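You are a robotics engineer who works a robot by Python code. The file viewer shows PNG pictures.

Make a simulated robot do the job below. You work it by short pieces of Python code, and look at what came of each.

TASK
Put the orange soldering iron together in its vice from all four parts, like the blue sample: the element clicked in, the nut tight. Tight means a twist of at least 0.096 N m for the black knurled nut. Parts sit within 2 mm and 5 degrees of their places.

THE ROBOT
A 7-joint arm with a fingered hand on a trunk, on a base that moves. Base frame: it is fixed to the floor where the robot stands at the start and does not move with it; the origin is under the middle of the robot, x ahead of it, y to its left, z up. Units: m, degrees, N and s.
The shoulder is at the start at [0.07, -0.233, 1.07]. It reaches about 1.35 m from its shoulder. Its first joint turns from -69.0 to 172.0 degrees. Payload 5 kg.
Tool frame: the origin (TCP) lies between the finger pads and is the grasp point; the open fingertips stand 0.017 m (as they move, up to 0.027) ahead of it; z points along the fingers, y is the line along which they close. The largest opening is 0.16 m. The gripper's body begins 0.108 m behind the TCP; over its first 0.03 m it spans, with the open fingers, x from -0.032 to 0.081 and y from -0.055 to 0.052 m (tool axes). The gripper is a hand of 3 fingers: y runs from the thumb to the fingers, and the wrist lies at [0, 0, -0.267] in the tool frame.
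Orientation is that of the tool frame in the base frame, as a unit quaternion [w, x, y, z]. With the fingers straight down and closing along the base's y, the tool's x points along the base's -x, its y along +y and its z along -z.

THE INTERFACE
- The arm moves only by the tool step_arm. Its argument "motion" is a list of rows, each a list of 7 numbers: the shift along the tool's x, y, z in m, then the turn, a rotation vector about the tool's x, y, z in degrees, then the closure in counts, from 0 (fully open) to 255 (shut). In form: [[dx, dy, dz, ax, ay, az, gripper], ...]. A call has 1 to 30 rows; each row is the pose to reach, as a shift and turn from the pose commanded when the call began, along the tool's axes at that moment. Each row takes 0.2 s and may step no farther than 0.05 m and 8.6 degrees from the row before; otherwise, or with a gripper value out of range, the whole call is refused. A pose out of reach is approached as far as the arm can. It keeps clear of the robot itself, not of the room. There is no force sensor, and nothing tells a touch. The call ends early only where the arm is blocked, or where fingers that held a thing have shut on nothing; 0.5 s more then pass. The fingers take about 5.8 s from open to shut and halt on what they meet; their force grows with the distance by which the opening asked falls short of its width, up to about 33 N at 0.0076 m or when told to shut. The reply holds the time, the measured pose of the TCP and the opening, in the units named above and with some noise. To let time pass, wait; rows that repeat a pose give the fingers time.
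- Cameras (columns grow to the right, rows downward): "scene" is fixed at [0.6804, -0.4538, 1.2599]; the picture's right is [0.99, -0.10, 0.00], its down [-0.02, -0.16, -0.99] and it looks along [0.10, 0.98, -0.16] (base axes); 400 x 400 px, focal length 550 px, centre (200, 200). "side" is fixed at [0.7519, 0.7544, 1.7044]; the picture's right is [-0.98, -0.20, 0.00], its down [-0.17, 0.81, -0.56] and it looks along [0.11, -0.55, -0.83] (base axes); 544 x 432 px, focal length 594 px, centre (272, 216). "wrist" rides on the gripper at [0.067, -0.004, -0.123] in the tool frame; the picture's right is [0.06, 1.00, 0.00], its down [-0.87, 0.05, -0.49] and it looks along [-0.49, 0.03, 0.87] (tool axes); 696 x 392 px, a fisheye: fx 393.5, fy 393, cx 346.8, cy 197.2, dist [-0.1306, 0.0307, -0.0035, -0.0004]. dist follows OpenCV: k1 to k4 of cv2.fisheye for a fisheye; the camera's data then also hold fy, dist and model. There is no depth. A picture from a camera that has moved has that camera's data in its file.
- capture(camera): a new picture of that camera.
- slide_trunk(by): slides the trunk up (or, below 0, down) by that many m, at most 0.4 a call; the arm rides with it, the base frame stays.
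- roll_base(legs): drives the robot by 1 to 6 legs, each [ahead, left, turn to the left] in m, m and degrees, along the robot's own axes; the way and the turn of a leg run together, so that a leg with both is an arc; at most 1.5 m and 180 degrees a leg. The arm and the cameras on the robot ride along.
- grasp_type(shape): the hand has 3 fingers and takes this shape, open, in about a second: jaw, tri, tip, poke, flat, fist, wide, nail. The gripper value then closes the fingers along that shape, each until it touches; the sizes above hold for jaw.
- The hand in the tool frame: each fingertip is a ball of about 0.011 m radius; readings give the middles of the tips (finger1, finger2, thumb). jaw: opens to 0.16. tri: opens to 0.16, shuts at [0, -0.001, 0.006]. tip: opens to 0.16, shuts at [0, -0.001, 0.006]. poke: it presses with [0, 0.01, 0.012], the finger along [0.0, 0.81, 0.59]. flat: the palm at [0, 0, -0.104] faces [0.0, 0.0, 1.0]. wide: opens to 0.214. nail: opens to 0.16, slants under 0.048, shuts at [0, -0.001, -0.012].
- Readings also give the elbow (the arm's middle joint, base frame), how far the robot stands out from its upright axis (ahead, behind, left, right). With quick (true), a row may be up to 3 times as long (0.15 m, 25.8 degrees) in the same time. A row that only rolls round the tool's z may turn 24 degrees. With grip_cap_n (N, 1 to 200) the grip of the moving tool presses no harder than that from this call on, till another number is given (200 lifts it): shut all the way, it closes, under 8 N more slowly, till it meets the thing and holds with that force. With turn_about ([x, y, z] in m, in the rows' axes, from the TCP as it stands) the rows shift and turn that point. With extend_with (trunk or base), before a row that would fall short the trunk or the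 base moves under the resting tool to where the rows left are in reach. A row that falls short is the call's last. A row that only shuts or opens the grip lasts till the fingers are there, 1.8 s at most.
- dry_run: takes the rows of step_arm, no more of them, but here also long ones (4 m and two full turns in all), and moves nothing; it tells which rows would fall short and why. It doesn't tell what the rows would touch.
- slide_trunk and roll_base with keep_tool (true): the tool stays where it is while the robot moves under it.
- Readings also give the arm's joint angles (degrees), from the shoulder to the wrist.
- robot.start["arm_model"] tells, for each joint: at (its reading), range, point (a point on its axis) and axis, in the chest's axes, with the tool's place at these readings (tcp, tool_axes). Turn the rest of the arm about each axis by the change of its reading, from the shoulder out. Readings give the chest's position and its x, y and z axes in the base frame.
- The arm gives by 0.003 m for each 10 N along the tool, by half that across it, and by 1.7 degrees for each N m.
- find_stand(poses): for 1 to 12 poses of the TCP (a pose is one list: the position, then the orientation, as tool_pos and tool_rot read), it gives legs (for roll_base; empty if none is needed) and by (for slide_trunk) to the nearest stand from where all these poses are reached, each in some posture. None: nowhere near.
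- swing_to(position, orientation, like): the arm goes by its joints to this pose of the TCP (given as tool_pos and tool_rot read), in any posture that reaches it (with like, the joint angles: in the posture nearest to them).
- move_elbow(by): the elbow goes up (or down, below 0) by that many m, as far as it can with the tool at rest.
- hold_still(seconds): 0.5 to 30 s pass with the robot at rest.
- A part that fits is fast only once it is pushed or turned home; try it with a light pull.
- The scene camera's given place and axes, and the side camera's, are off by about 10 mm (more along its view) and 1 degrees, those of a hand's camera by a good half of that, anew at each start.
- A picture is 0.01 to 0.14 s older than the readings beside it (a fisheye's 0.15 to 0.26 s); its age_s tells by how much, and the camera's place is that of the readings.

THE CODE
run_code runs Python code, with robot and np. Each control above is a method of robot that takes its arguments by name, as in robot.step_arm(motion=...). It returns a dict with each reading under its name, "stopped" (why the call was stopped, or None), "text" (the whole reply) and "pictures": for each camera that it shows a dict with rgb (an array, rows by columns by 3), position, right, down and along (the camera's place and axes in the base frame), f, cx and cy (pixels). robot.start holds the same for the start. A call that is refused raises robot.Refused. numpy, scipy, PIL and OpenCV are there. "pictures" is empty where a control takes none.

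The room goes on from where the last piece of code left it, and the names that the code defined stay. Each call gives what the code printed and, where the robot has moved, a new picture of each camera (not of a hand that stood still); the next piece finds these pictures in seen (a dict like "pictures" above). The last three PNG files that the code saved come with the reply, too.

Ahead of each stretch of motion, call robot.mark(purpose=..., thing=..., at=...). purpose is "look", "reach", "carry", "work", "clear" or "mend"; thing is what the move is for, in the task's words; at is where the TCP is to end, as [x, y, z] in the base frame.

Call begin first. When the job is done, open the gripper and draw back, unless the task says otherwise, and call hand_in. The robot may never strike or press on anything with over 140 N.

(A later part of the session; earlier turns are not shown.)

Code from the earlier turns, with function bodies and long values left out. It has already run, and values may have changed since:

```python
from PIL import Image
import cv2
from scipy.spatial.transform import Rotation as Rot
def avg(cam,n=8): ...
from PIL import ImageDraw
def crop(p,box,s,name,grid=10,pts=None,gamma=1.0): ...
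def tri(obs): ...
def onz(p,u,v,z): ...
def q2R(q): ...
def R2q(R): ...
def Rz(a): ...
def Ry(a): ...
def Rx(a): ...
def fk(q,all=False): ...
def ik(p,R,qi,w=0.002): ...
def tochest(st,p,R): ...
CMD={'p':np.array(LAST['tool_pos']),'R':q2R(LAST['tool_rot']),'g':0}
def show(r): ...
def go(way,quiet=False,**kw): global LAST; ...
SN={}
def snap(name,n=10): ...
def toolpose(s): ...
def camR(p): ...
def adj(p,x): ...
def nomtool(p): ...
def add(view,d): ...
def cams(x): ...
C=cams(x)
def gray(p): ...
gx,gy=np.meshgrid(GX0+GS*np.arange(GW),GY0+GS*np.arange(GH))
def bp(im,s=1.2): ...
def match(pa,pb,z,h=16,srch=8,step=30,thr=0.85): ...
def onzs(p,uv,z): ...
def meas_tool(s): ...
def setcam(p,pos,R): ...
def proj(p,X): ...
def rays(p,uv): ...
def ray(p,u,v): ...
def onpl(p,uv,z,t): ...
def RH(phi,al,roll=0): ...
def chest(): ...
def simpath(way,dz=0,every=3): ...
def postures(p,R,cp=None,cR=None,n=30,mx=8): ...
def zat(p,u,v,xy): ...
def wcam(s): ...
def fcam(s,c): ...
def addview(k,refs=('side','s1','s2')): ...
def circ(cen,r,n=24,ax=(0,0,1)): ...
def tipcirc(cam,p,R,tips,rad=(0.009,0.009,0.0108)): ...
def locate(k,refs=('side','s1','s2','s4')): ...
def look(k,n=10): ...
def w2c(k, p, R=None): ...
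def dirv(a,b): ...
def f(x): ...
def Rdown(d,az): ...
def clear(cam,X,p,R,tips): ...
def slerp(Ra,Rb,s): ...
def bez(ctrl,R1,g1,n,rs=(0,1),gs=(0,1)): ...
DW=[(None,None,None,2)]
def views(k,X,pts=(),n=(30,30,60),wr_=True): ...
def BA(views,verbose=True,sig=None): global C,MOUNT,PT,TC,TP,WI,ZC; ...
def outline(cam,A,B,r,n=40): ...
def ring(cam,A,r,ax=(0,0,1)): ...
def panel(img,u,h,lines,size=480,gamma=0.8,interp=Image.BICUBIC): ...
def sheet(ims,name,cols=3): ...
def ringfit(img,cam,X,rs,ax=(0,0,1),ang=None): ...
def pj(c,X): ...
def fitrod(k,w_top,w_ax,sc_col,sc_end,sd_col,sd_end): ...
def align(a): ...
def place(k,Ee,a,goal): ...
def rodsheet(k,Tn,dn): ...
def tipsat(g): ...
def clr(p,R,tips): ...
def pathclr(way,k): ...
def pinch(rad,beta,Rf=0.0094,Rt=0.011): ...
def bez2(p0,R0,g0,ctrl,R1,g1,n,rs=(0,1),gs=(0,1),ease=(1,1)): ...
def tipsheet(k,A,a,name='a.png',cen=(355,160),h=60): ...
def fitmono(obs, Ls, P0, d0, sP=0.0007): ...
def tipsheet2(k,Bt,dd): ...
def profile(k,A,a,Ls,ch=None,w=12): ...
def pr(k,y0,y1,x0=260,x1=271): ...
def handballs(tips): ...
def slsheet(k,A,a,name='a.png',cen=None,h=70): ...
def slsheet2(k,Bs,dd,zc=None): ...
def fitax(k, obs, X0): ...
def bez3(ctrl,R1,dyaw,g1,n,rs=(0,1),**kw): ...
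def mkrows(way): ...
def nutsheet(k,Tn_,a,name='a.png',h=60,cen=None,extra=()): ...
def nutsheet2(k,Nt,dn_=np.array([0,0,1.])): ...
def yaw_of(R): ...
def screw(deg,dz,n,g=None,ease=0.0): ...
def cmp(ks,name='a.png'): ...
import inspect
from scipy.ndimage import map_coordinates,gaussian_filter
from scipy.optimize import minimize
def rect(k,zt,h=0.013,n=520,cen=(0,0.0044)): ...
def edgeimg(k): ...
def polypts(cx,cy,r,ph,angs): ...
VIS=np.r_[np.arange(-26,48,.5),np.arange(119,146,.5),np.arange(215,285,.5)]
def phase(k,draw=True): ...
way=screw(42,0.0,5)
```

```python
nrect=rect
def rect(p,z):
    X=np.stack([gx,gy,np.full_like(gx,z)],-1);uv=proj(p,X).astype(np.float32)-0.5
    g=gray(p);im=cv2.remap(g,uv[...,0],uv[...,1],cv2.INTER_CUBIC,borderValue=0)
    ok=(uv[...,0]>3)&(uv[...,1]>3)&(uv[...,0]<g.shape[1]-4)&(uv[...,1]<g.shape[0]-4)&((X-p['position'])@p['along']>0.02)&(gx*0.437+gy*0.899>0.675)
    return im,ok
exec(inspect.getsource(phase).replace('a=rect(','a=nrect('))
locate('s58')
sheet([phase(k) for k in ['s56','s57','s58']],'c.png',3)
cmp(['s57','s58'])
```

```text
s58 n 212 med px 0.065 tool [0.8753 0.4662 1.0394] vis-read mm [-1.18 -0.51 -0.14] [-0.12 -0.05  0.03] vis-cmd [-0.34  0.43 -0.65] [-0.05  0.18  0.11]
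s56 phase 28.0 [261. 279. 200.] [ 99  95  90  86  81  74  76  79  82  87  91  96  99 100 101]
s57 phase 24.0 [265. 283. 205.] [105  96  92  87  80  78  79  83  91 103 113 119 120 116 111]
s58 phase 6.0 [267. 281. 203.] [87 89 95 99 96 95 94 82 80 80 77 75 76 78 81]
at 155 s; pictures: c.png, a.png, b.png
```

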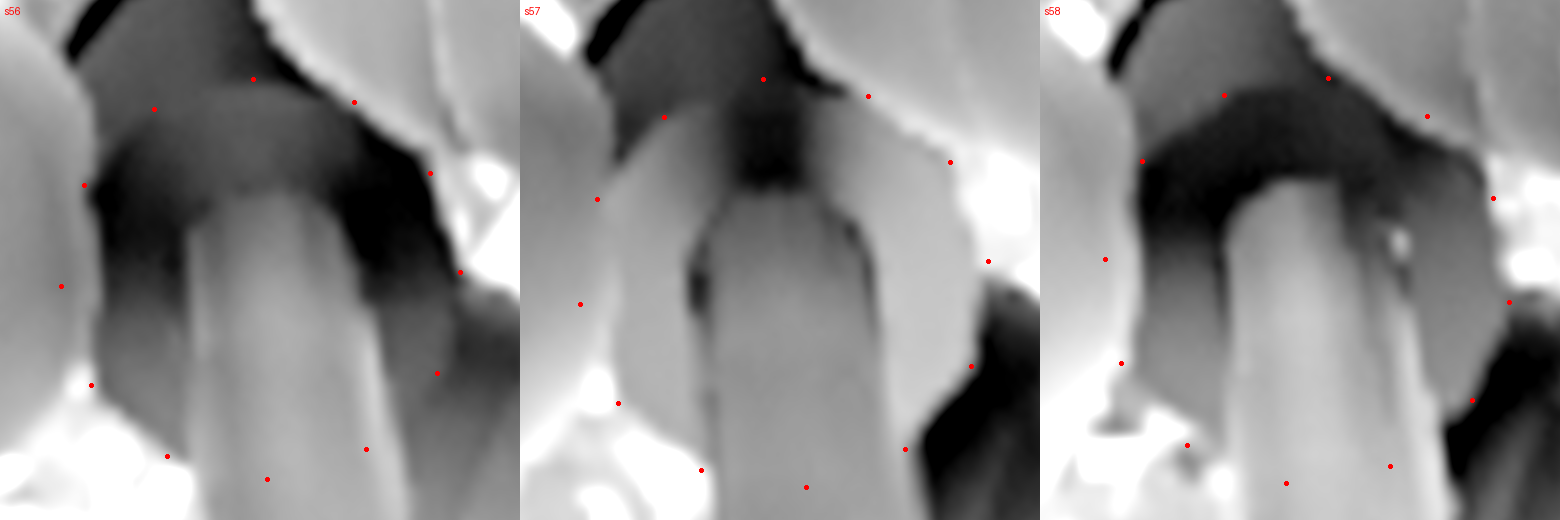

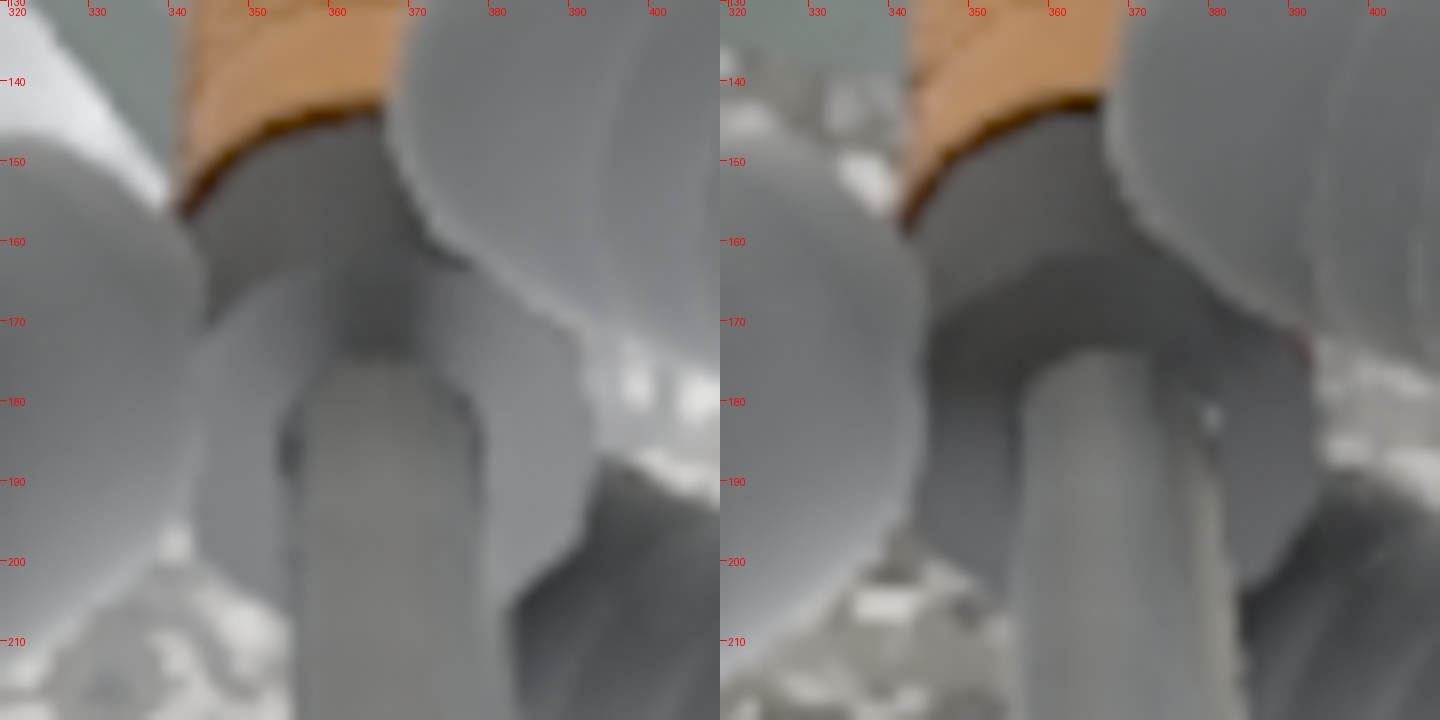

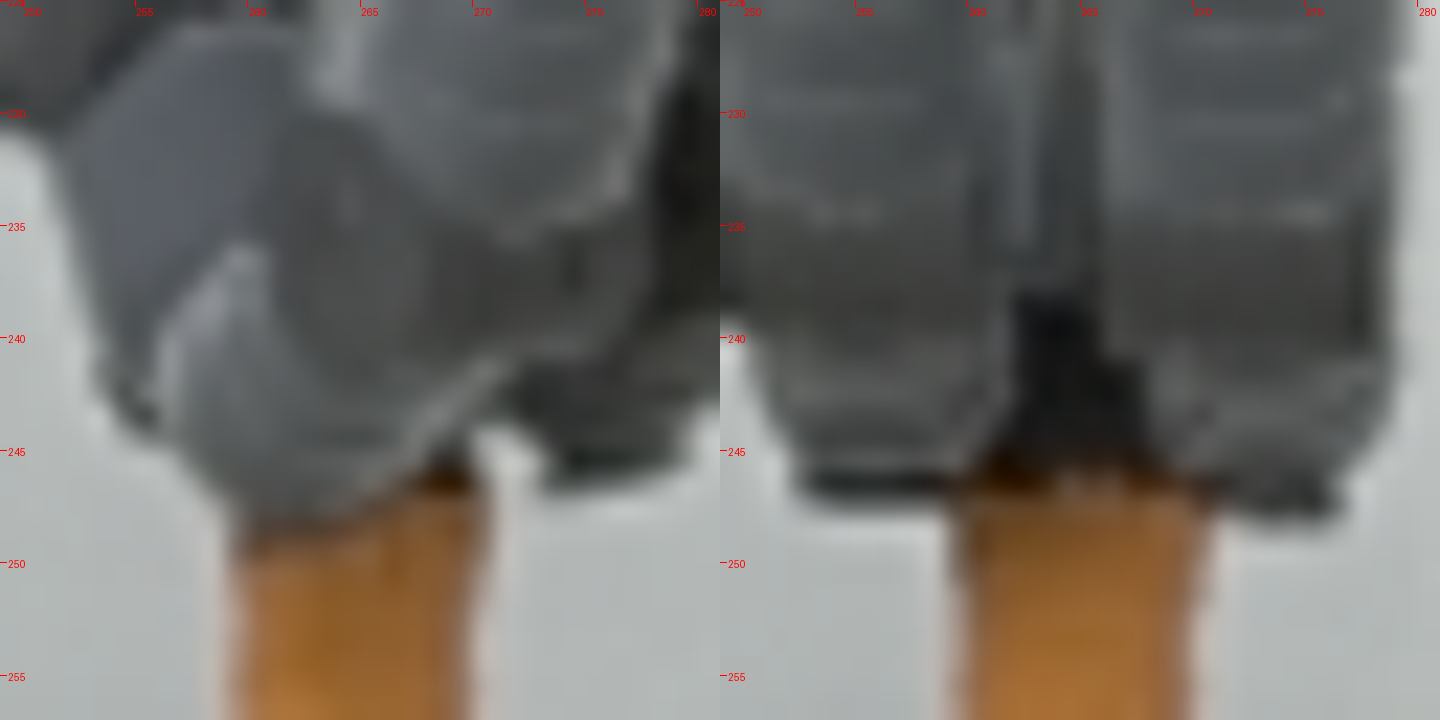

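```python
way=[(None,None,255,2)]+screw(20,0.0,4)
robot.mark(purpose='work',thing='black knurled nut',at=[float(x) for x in way[-1][0]])
r=go(way+DW,grip_cap_n=16)
print(r['pictures'].keys())
look('s59')
sheet([phase(k) for k in ['s57','s58','s59']],'c.png',3)
cmp(['s58','s59'])
```

```text
t 157.1 stop None pos [0.8776, 0.4673, 1.0379] err mm [ 0.6  2.2 -2.2] roterr [0.18 0.18 0.23] w 0.0067
  tips [[0.0153, 0.0113, 0.0049], [-0.0149, 0.0151, 0.0061], [0.0006, -0.0142, 0.0052]] q [105.1, -0.2, -113.1, 106.5, -63.6, 7.8, -22.7] elbow [0.9994, 0.0965, 1.5817] chest [0.3589, 0.1289, 1.4498]
dict_keys([])
s59 n 279 med px 0.073 tool [0.8773 0.4651 1.0389] vis-read mm [-0.9  -0.98  0.53] [-0.12 -0.07  0.28] vis-cmd [ 0.38  0.02 -1.19] [0.01 0.08 0.44]
s57 phase 24.0 [265. 283. 205.] [105  96  92  87  80  78  79  83  91 103 113 119 120 116 111]
s58 phase 6.0 [267. 281. 203.] [87 89 95 99 96 95 94 82 80 80 77 75 76 78 81]
s59 phase 24.0 [275. 299. 201.] [105  79  78  50  49  46  46  44  42  79  95 101 108  65  66]
at 157 s; pictures: scene, wrist, side, c.png, a.png, b.png
```

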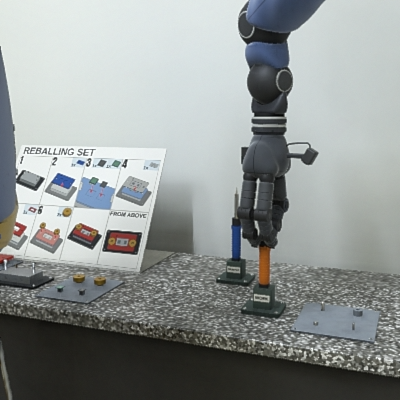

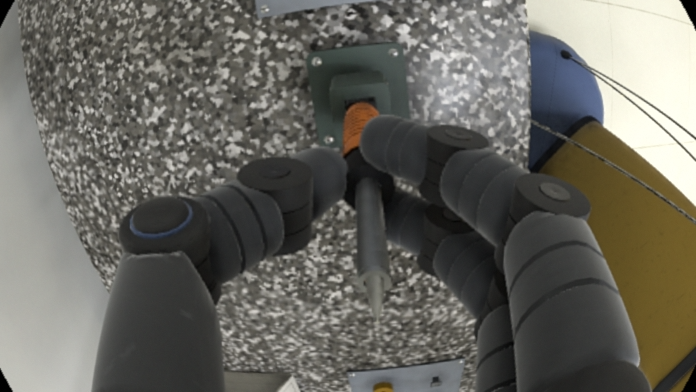

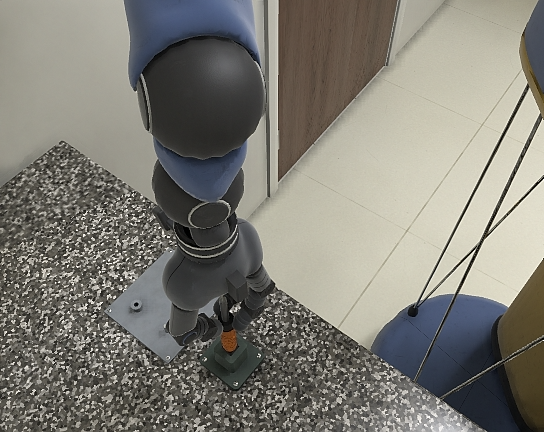

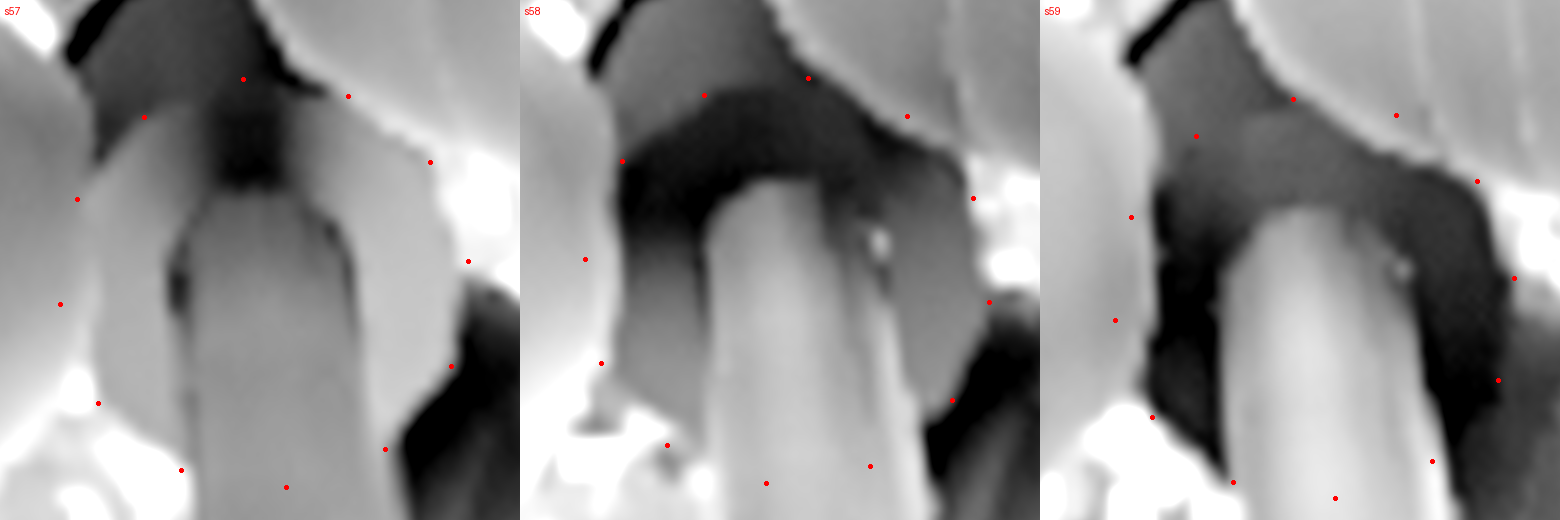

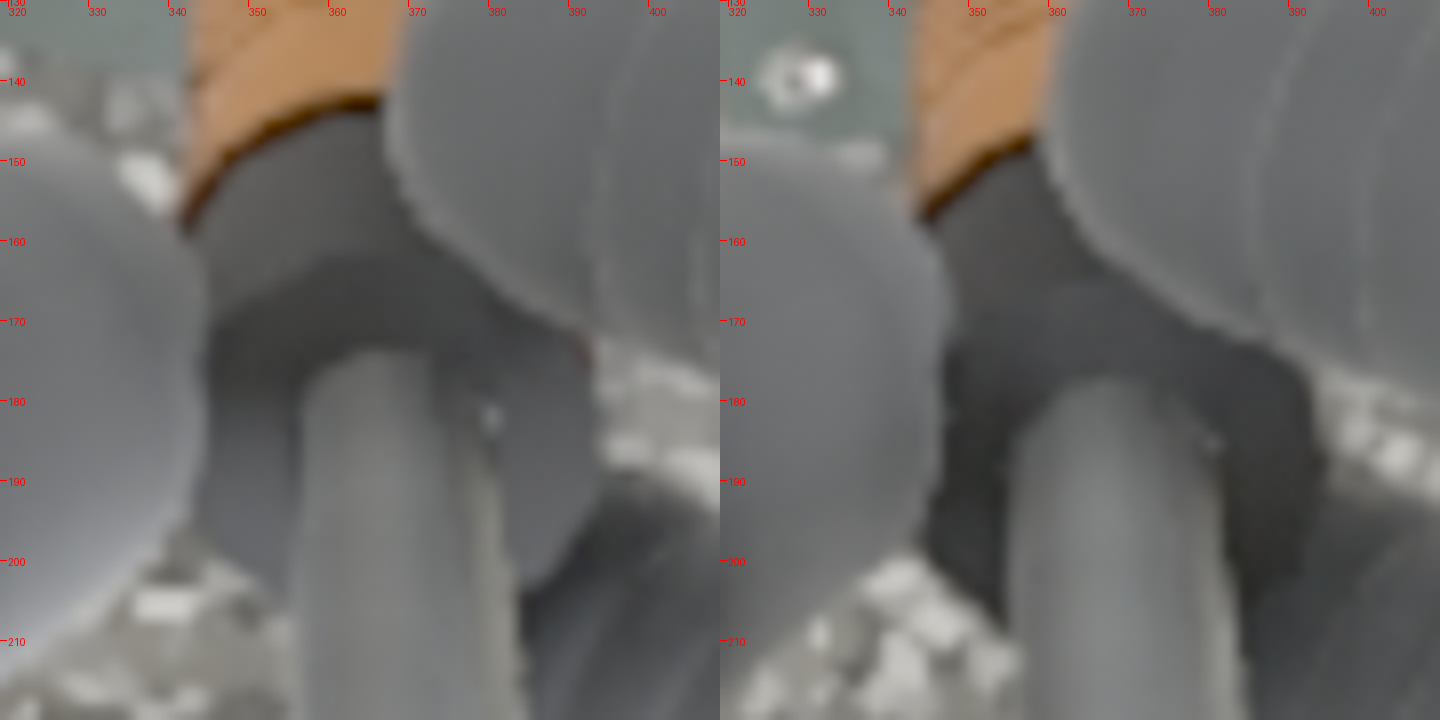

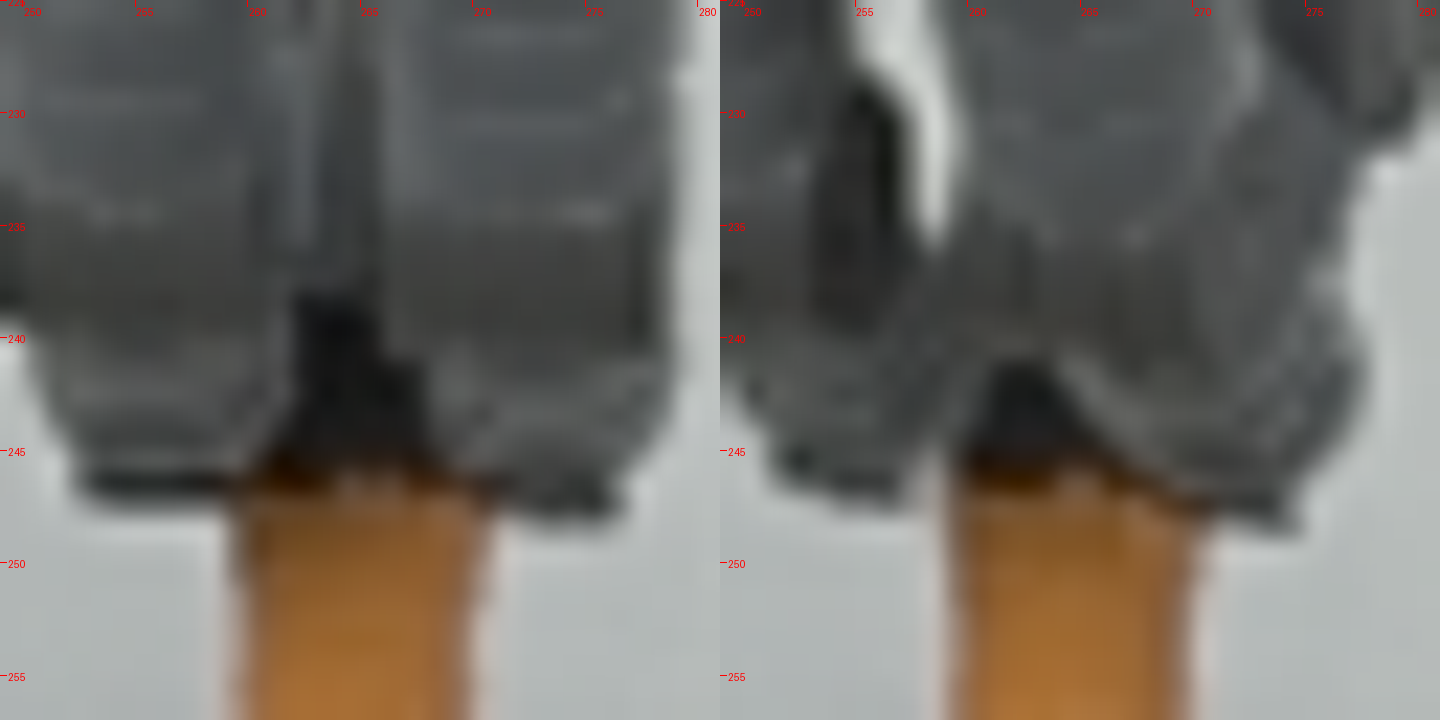

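```python
way=screw(16,0.0,3)
robot.mark(purpose='work',thing='black knurled nut',at=[float(x) for x in way[-1][0]])
r=go(way+DW,grip_cap_n=19)
look('s60')
sheet([phase(k) for k in ['s58','s59','s60']],'c.png',3)
cmp(['s59','s60'])
```

```text
t 158.2 stop None pos [0.8795, 0.4653, 1.0394] err mm [ 1.7  1.1 -0.7] roterr [-0.09  0.08  0.5 ] w 0.0066
  tips [[0.0141, 0.0093, 0.0041], [-0.0149, 0.0151, 0.0061], [-0.0001, -0.0138, 0.0046]] q [104.3, 0.2, -111.9, 106.4, -65.2, 7.3, -7.5] elbow [1.0028, 0.0934, 1.572] chest [0.3597, 0.1292, 1.4497]
s60 n 367 med px 0.083 tool [0.8785 0.4638 1.0392] vis-read mm [-1.4  -0.72 -0.07] [-0.06 -0.03  0.48] vis-cmd [ 0.72 -0.35 -0.87] [-0.14  0.04  0.94]
s58 phase 6.0 [267. 281. 203.] [87 89 95 99 96 95 94 82 80 80 77 75 76 78 81]
s59 phase 24.0 [275. 299. 201.] [105  79  78  50  49  46  46  44  42  79  95 101 108  65  66]
s60 phase 18.0 [278. 312. 198.] [65 47 59 44 45 53 34 34 32 85 60 52 59 62 63]
at 158 s; pictures: scene, wrist, side, c.png, a.png, b.png
```

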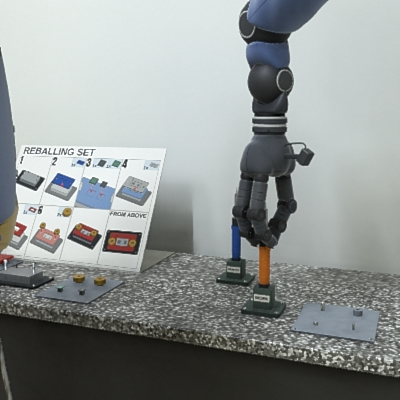

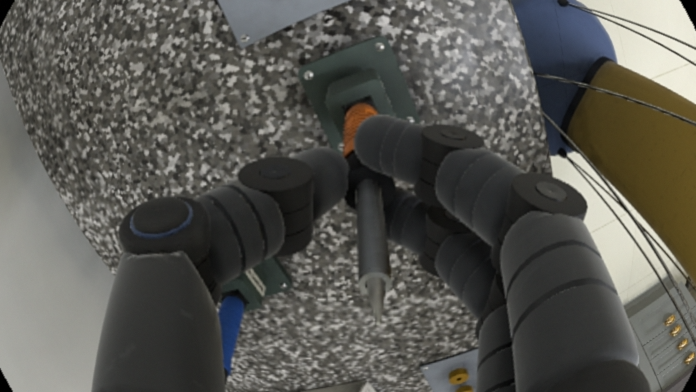

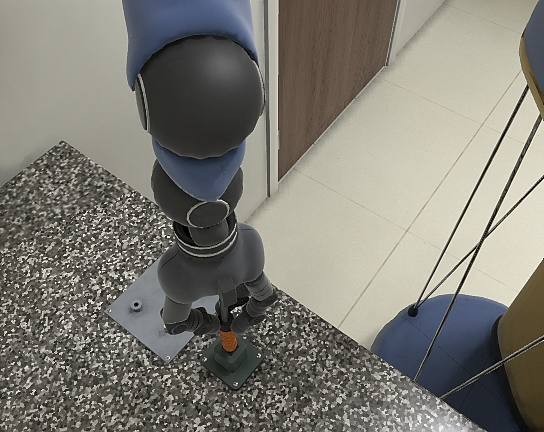

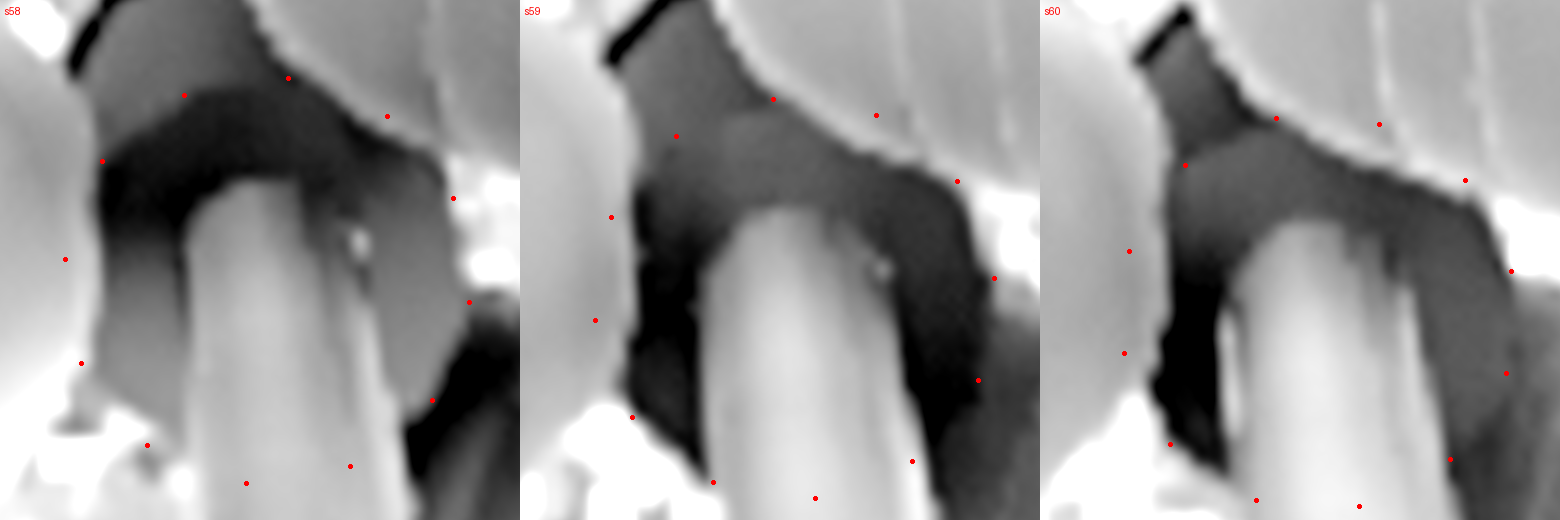

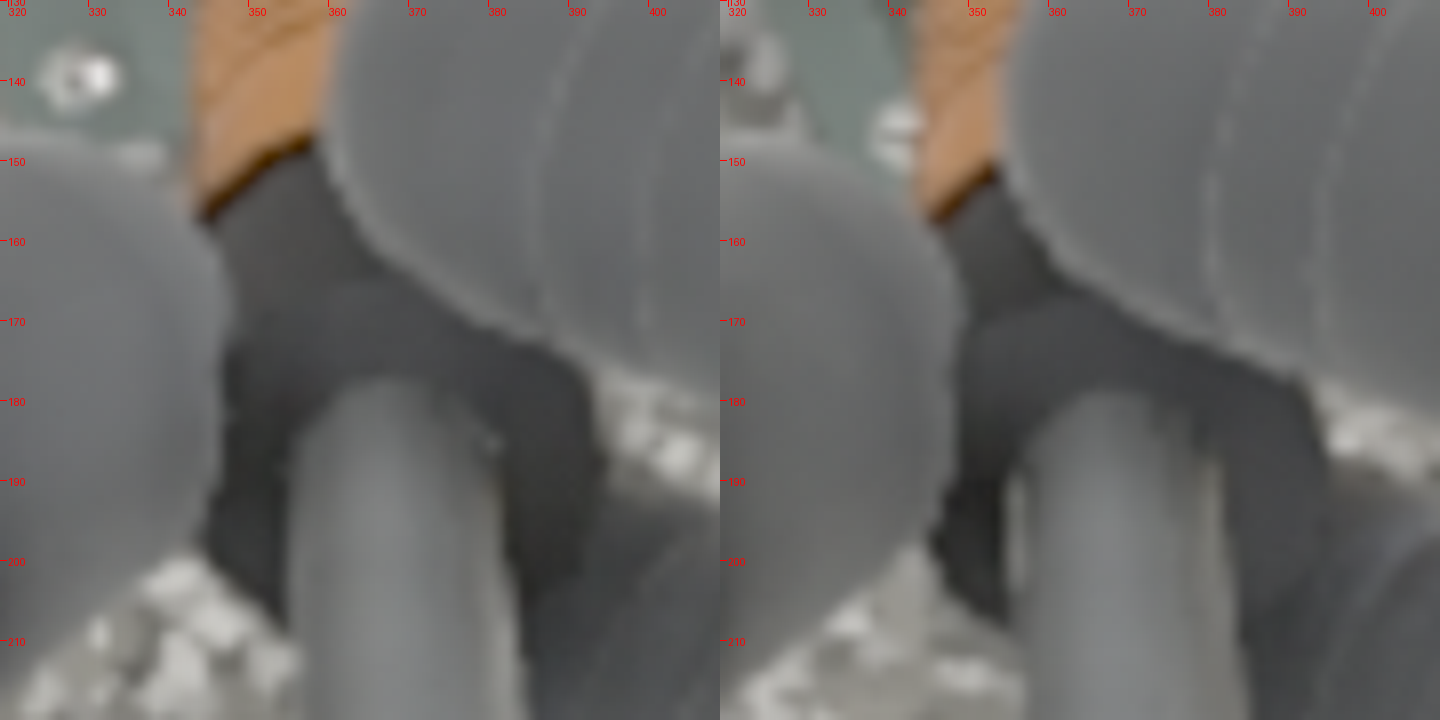

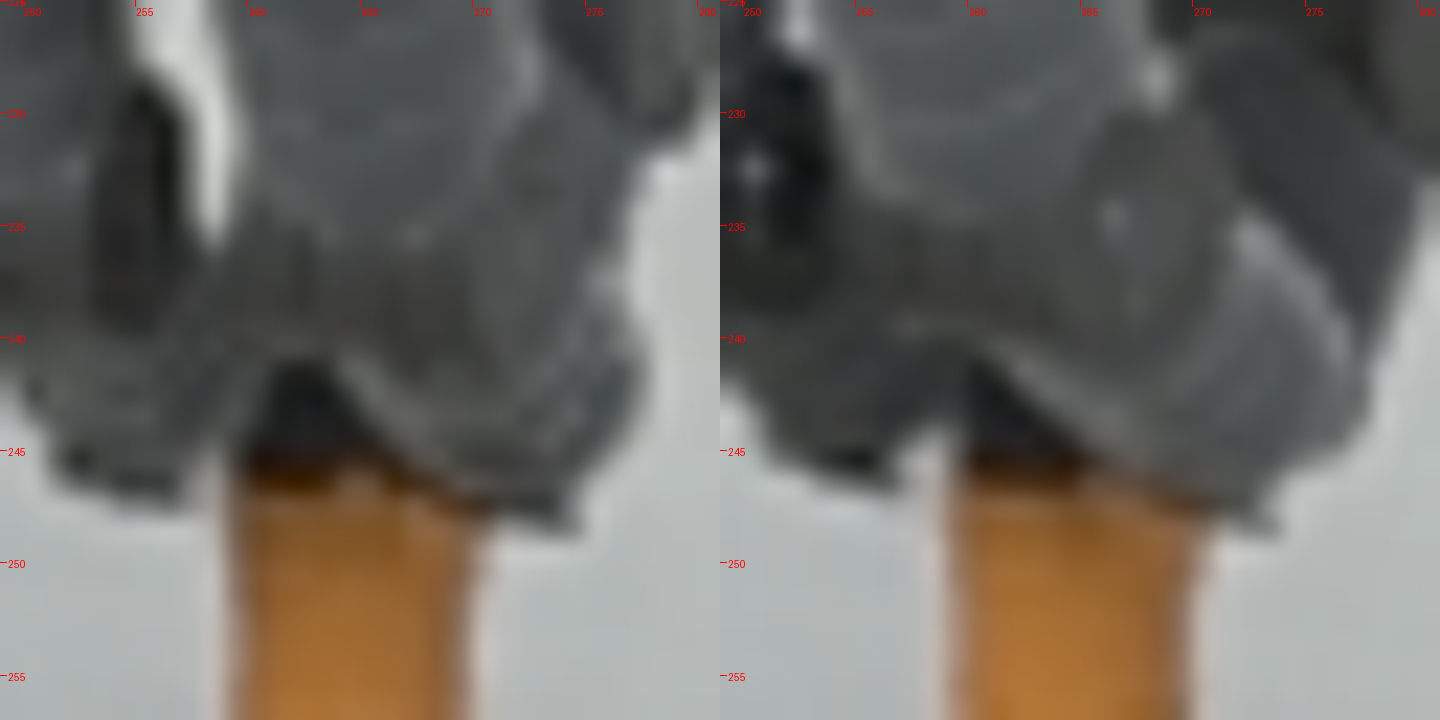

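```python
look('s61')
robot.mark(purpose='clear',thing='black knurled nut',at=[float(x) for x in CMD['p']])
r=go([(None,None,215,1)]+DW)
look('s62')
dy=Rot.from_matrix(TP['s61'][1]@TP['s62'][1].T).as_rotvec(degrees=True)
print('spring back',dy,'torque',dy[2]/1.7,'shift mm',(TP['s61'][0]-TP['s62'][0])*1000)
sheet([phase(k) for k in ['s60','s61','s62']],'c.png',3)
cmp(['s61','s62'])
```

```text
s61 n 367 med px 0.084 tool [0.8785 0.4638 1.0392] vis-read mm [-1.4  -0.72 -0.07] [-0.06 -0.03  0.48] vis-cmd [ 0.72 -0.36 -0.87] [-0.14  0.04  0.94]
t 159.8 stop None pos [0.8793, 0.4655, 1.0399] err mm [ 1.5  1.3 -0.2] roterr [0.07 0.13 0.19] w 0.0266
  tips [[0.0137, 0.0231, 0.006], [-0.015, 0.0229, 0.0055], [-0.0008, -0.0245, 0.0052]] q [104.2, 0.3, -111.8, 106.4, -65.2, 7.4, -7.3] elbow [1.0028, 0.0934, 1.572] chest [0.3592, 0.1294, 1.4497]
s62 n 364 med px 0.088 tool [0.8777 0.4645 1.04  ] vis-read mm [-1.22 -0.36 -0.32] [-0.1  -0.05  0.05] vis-cmd [-0.07  0.25 -0.14] [-0.11  0.12  0.27]
spring back [-0.0297 -0.0772  0.6772] torque 0.3983575943797352 shift mm [ 0.7896 -0.6075 -0.7357]
s60 phase 18.0 [278. 312. 198.] [65 47 59 44 45 53 34 34 32 85 60 52 59 62 63]
s61 phase 18.0 [278. 314. 198.] [63 62 58 54 52 53 34 33 33 85 50 52 58 61 62]
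s62 phase 16.0 [274. 264. 196.] [108 109 111 113 115 116 122 131 136 133 127 119 112 109 109]
at 160 s; pictures: scene, wrist, side, c.png, a.png, b.png
```

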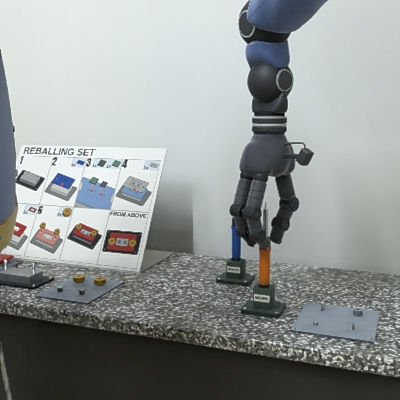

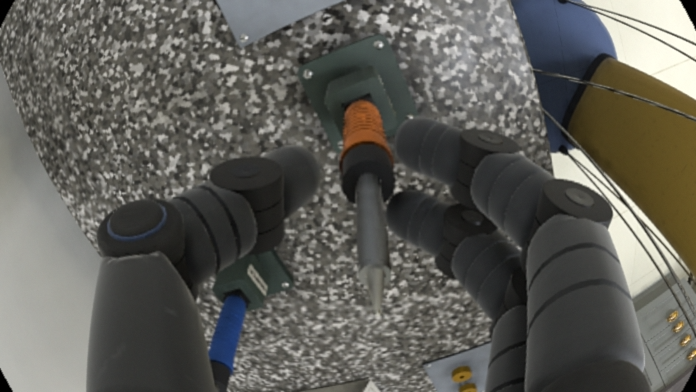

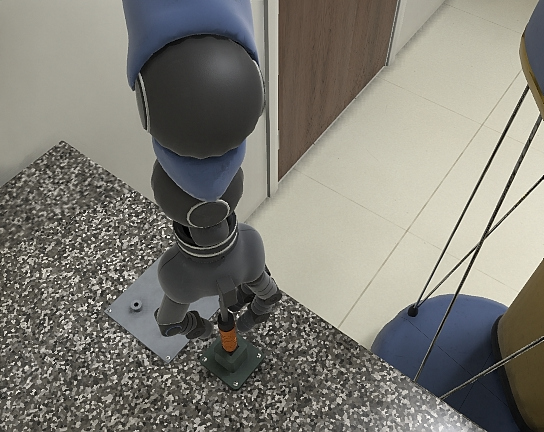

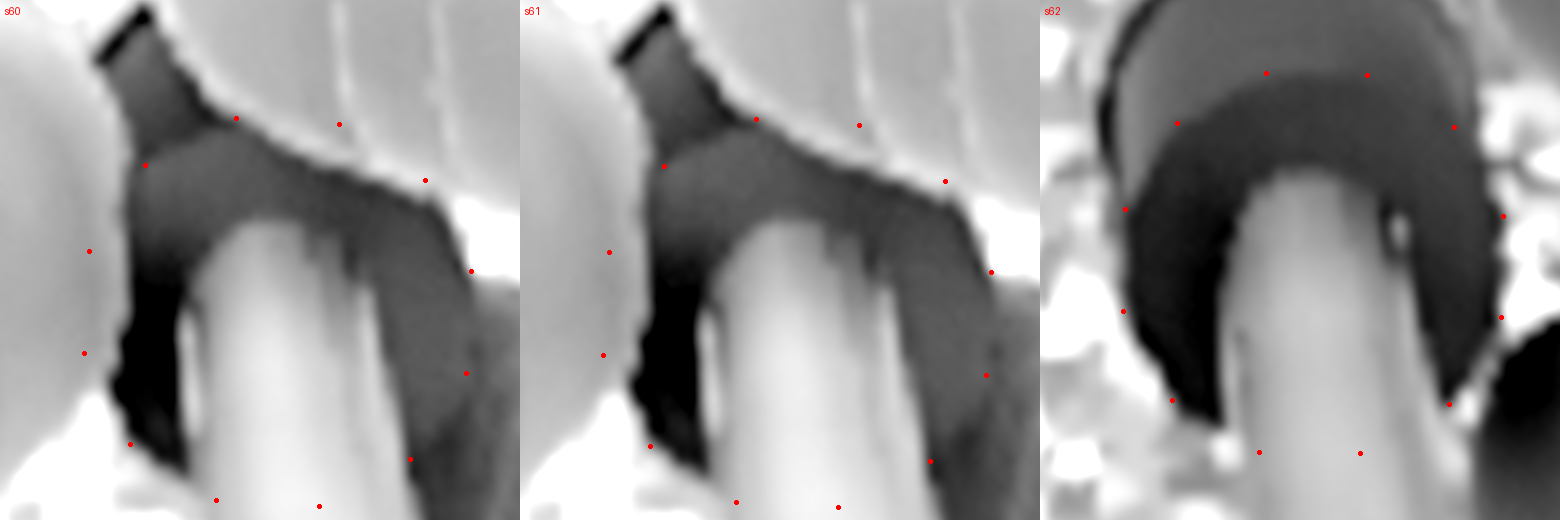

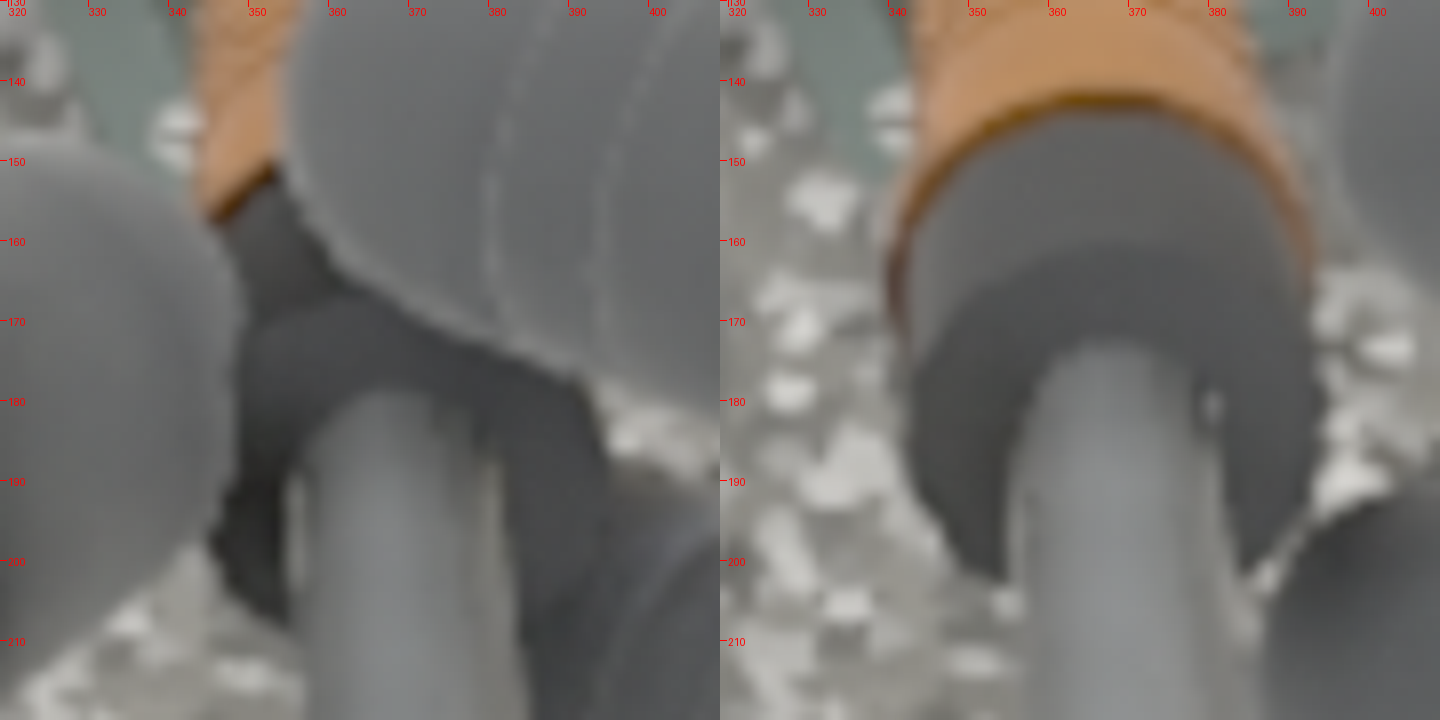

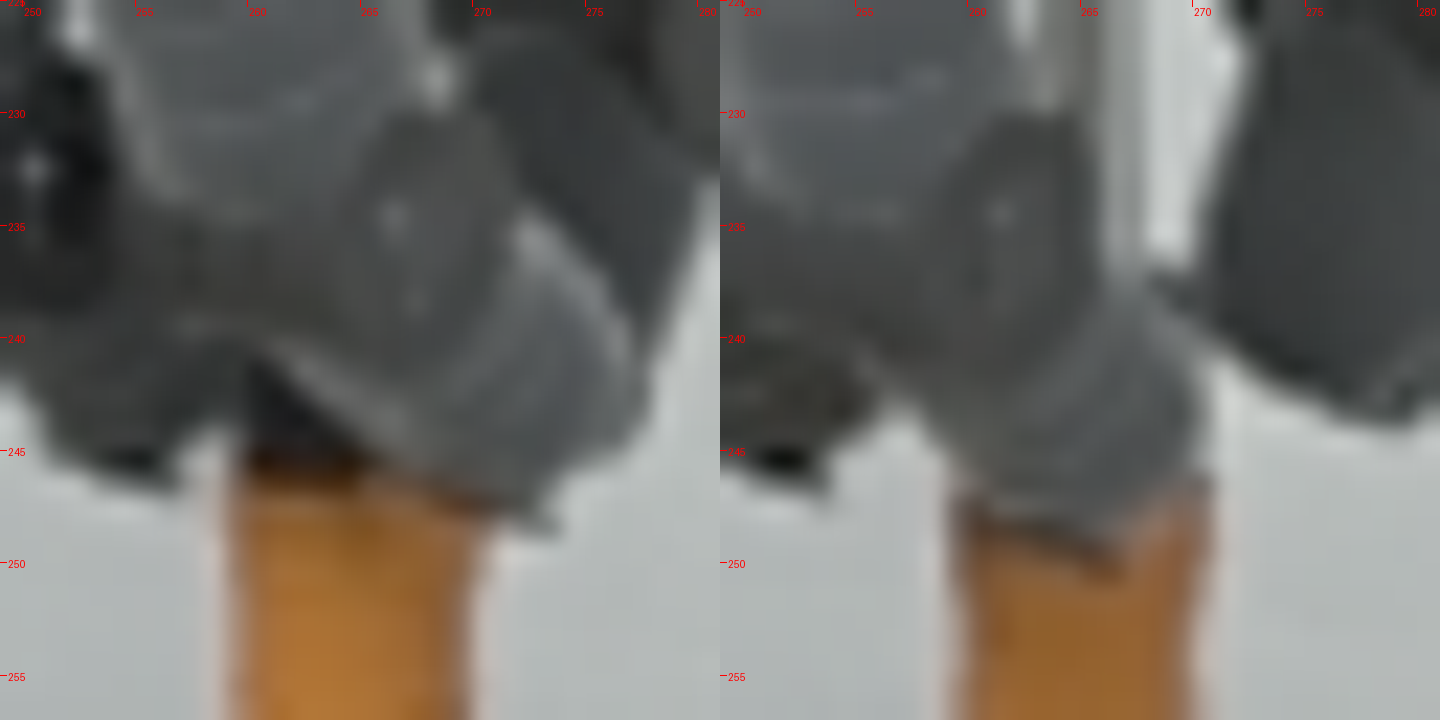

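```python
p0=CMD['p'].copy();R0=CMD['R'];way=[];n=14
for i in range(1,n+1):
    t=i/n;s=0.3*t+0.7*(3*t*t-2*t**3)
    way.append((p0+np.array([0,0,0.17*s]),R0,int(round(215-115*t)),1))
rows,_=mkrows(way+DW);d=robot.dry_run(motion=rows);print(d['text'])
if d['text'].startswith('every row is in reach'):
    robot.mark(purpose='clear',thing='orange soldering iron',at=[float(x) for x in way[-1][0]])
    r=go(way+DW)
    look('s63')
    pr('s63',233,249,256,275)
    sheet([panel(SN['s63']['scene'],(265,228),30,[],size=780,gamma=.8),panel(SN['s63']['scene'],(236,208),25,[],size=780,gamma=.8)],'a.png',2)
    sheet([panel(SN['s63']['scene'],(255,255),70,[],size=780,gamma=.8),panel(SN['s63']['side'],(228,345),60,[],size=780,gamma=.7)],'b.png',2)
```

```text
every row is in reach
fingertips at the last pose, as now bent (base frame): [[0.869, 0.44, 1.204], [0.851, 0.464, 1.204], [0.898, 0.481, 1.205]]
t 163.2 stop None pos [0.8792, 0.4655, 1.2101] err mm [1.4 1.3 0. ] roterr [0.07 0.13 0.19] w 0.096
  tips [[0.0153, 0.0587, 0.0058], [-0.0149, 0.0591, 0.0059], [0.0002, -0.0606, 0.0041]] q [116.6, 2.8, -104.4, 108.1, -69.2, 20.9, -6.5] elbow [0.9671, 0.0585, 1.6954] chest [0.3583, 0.1298, 1.4502]
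s63 n 524 med px 0.07 tool [0.8769 0.4653 1.2097] vis-read mm [-2.79 -0.13 -0.1 ] [-0.11 -0.03  0.07] vis-cmd [-0.95  1.1  -0.43] [-0.04  0.1   0.28]
    [256 257 258 259 260 261 262 263 264 265 266 267 268 269 270 271 272 273 274]
233 [170 169 171 171 172 175 166  98  92 103 128 132 170 171 168 166 167 167 167]
234 [169 169 169 172 175 178 167  98  88  97 121 129 173 171 168 167 167 167 167]
235 [169 168 171 176 177 179 168 100  87  95 119 123 171 176 171 168 167 167 167]
236 [169 169 173 174 147 112 105  90  86  94 122 109 120 161 171 171 168 168 167]
237 [168 170 171 133  77  57  66  83  76  96 128  89  59  76 119 170 170 167 167]
238 [169 171 174 121  48  40  49  52  51  56  64  50  40  36  97 174 170 167 167]
239 [169 172 177 122  49  38  44  44  42  41  38  37  35  35  99 175 170 166 166]
240 [168 172 176 105  42  40  44  45  44  43  40  39  35  38 103 175 171 166 166]
241 [168 171 178 103  41  41  44  45  44  42  41  40  34  38 102 176 171 166 167]
242 [167 170 176 102  40  40  44  45  45  43  41  40  35  38 103 175 171 166 166]
243 [166 170 175 102  41  39  44  45  44  42  42  39  34  38 104 175 170 165 165]
244 [165 169 175 101  39  38  43  44  44  42  41  39  32  38 106 176 170 166 166]
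245 [165 168 173 100  38  34  39  41  40  38  37  35  30  38 103 175 171 167 166]
246 [164 167 163  88  51  51  45  44  44  45  44  42  39  46  85 162 169 166 166]
247 [164 166 162 112 101 103  84  80  81  85  83  82  75  74 101 163 169 165 165]
248 [162 165 159 109 102 108 108 108 107 105 101  96  90  84 102 162 169 165 165]
at 163 s; pictures: scene, wrist, side, a.png, b.png
```

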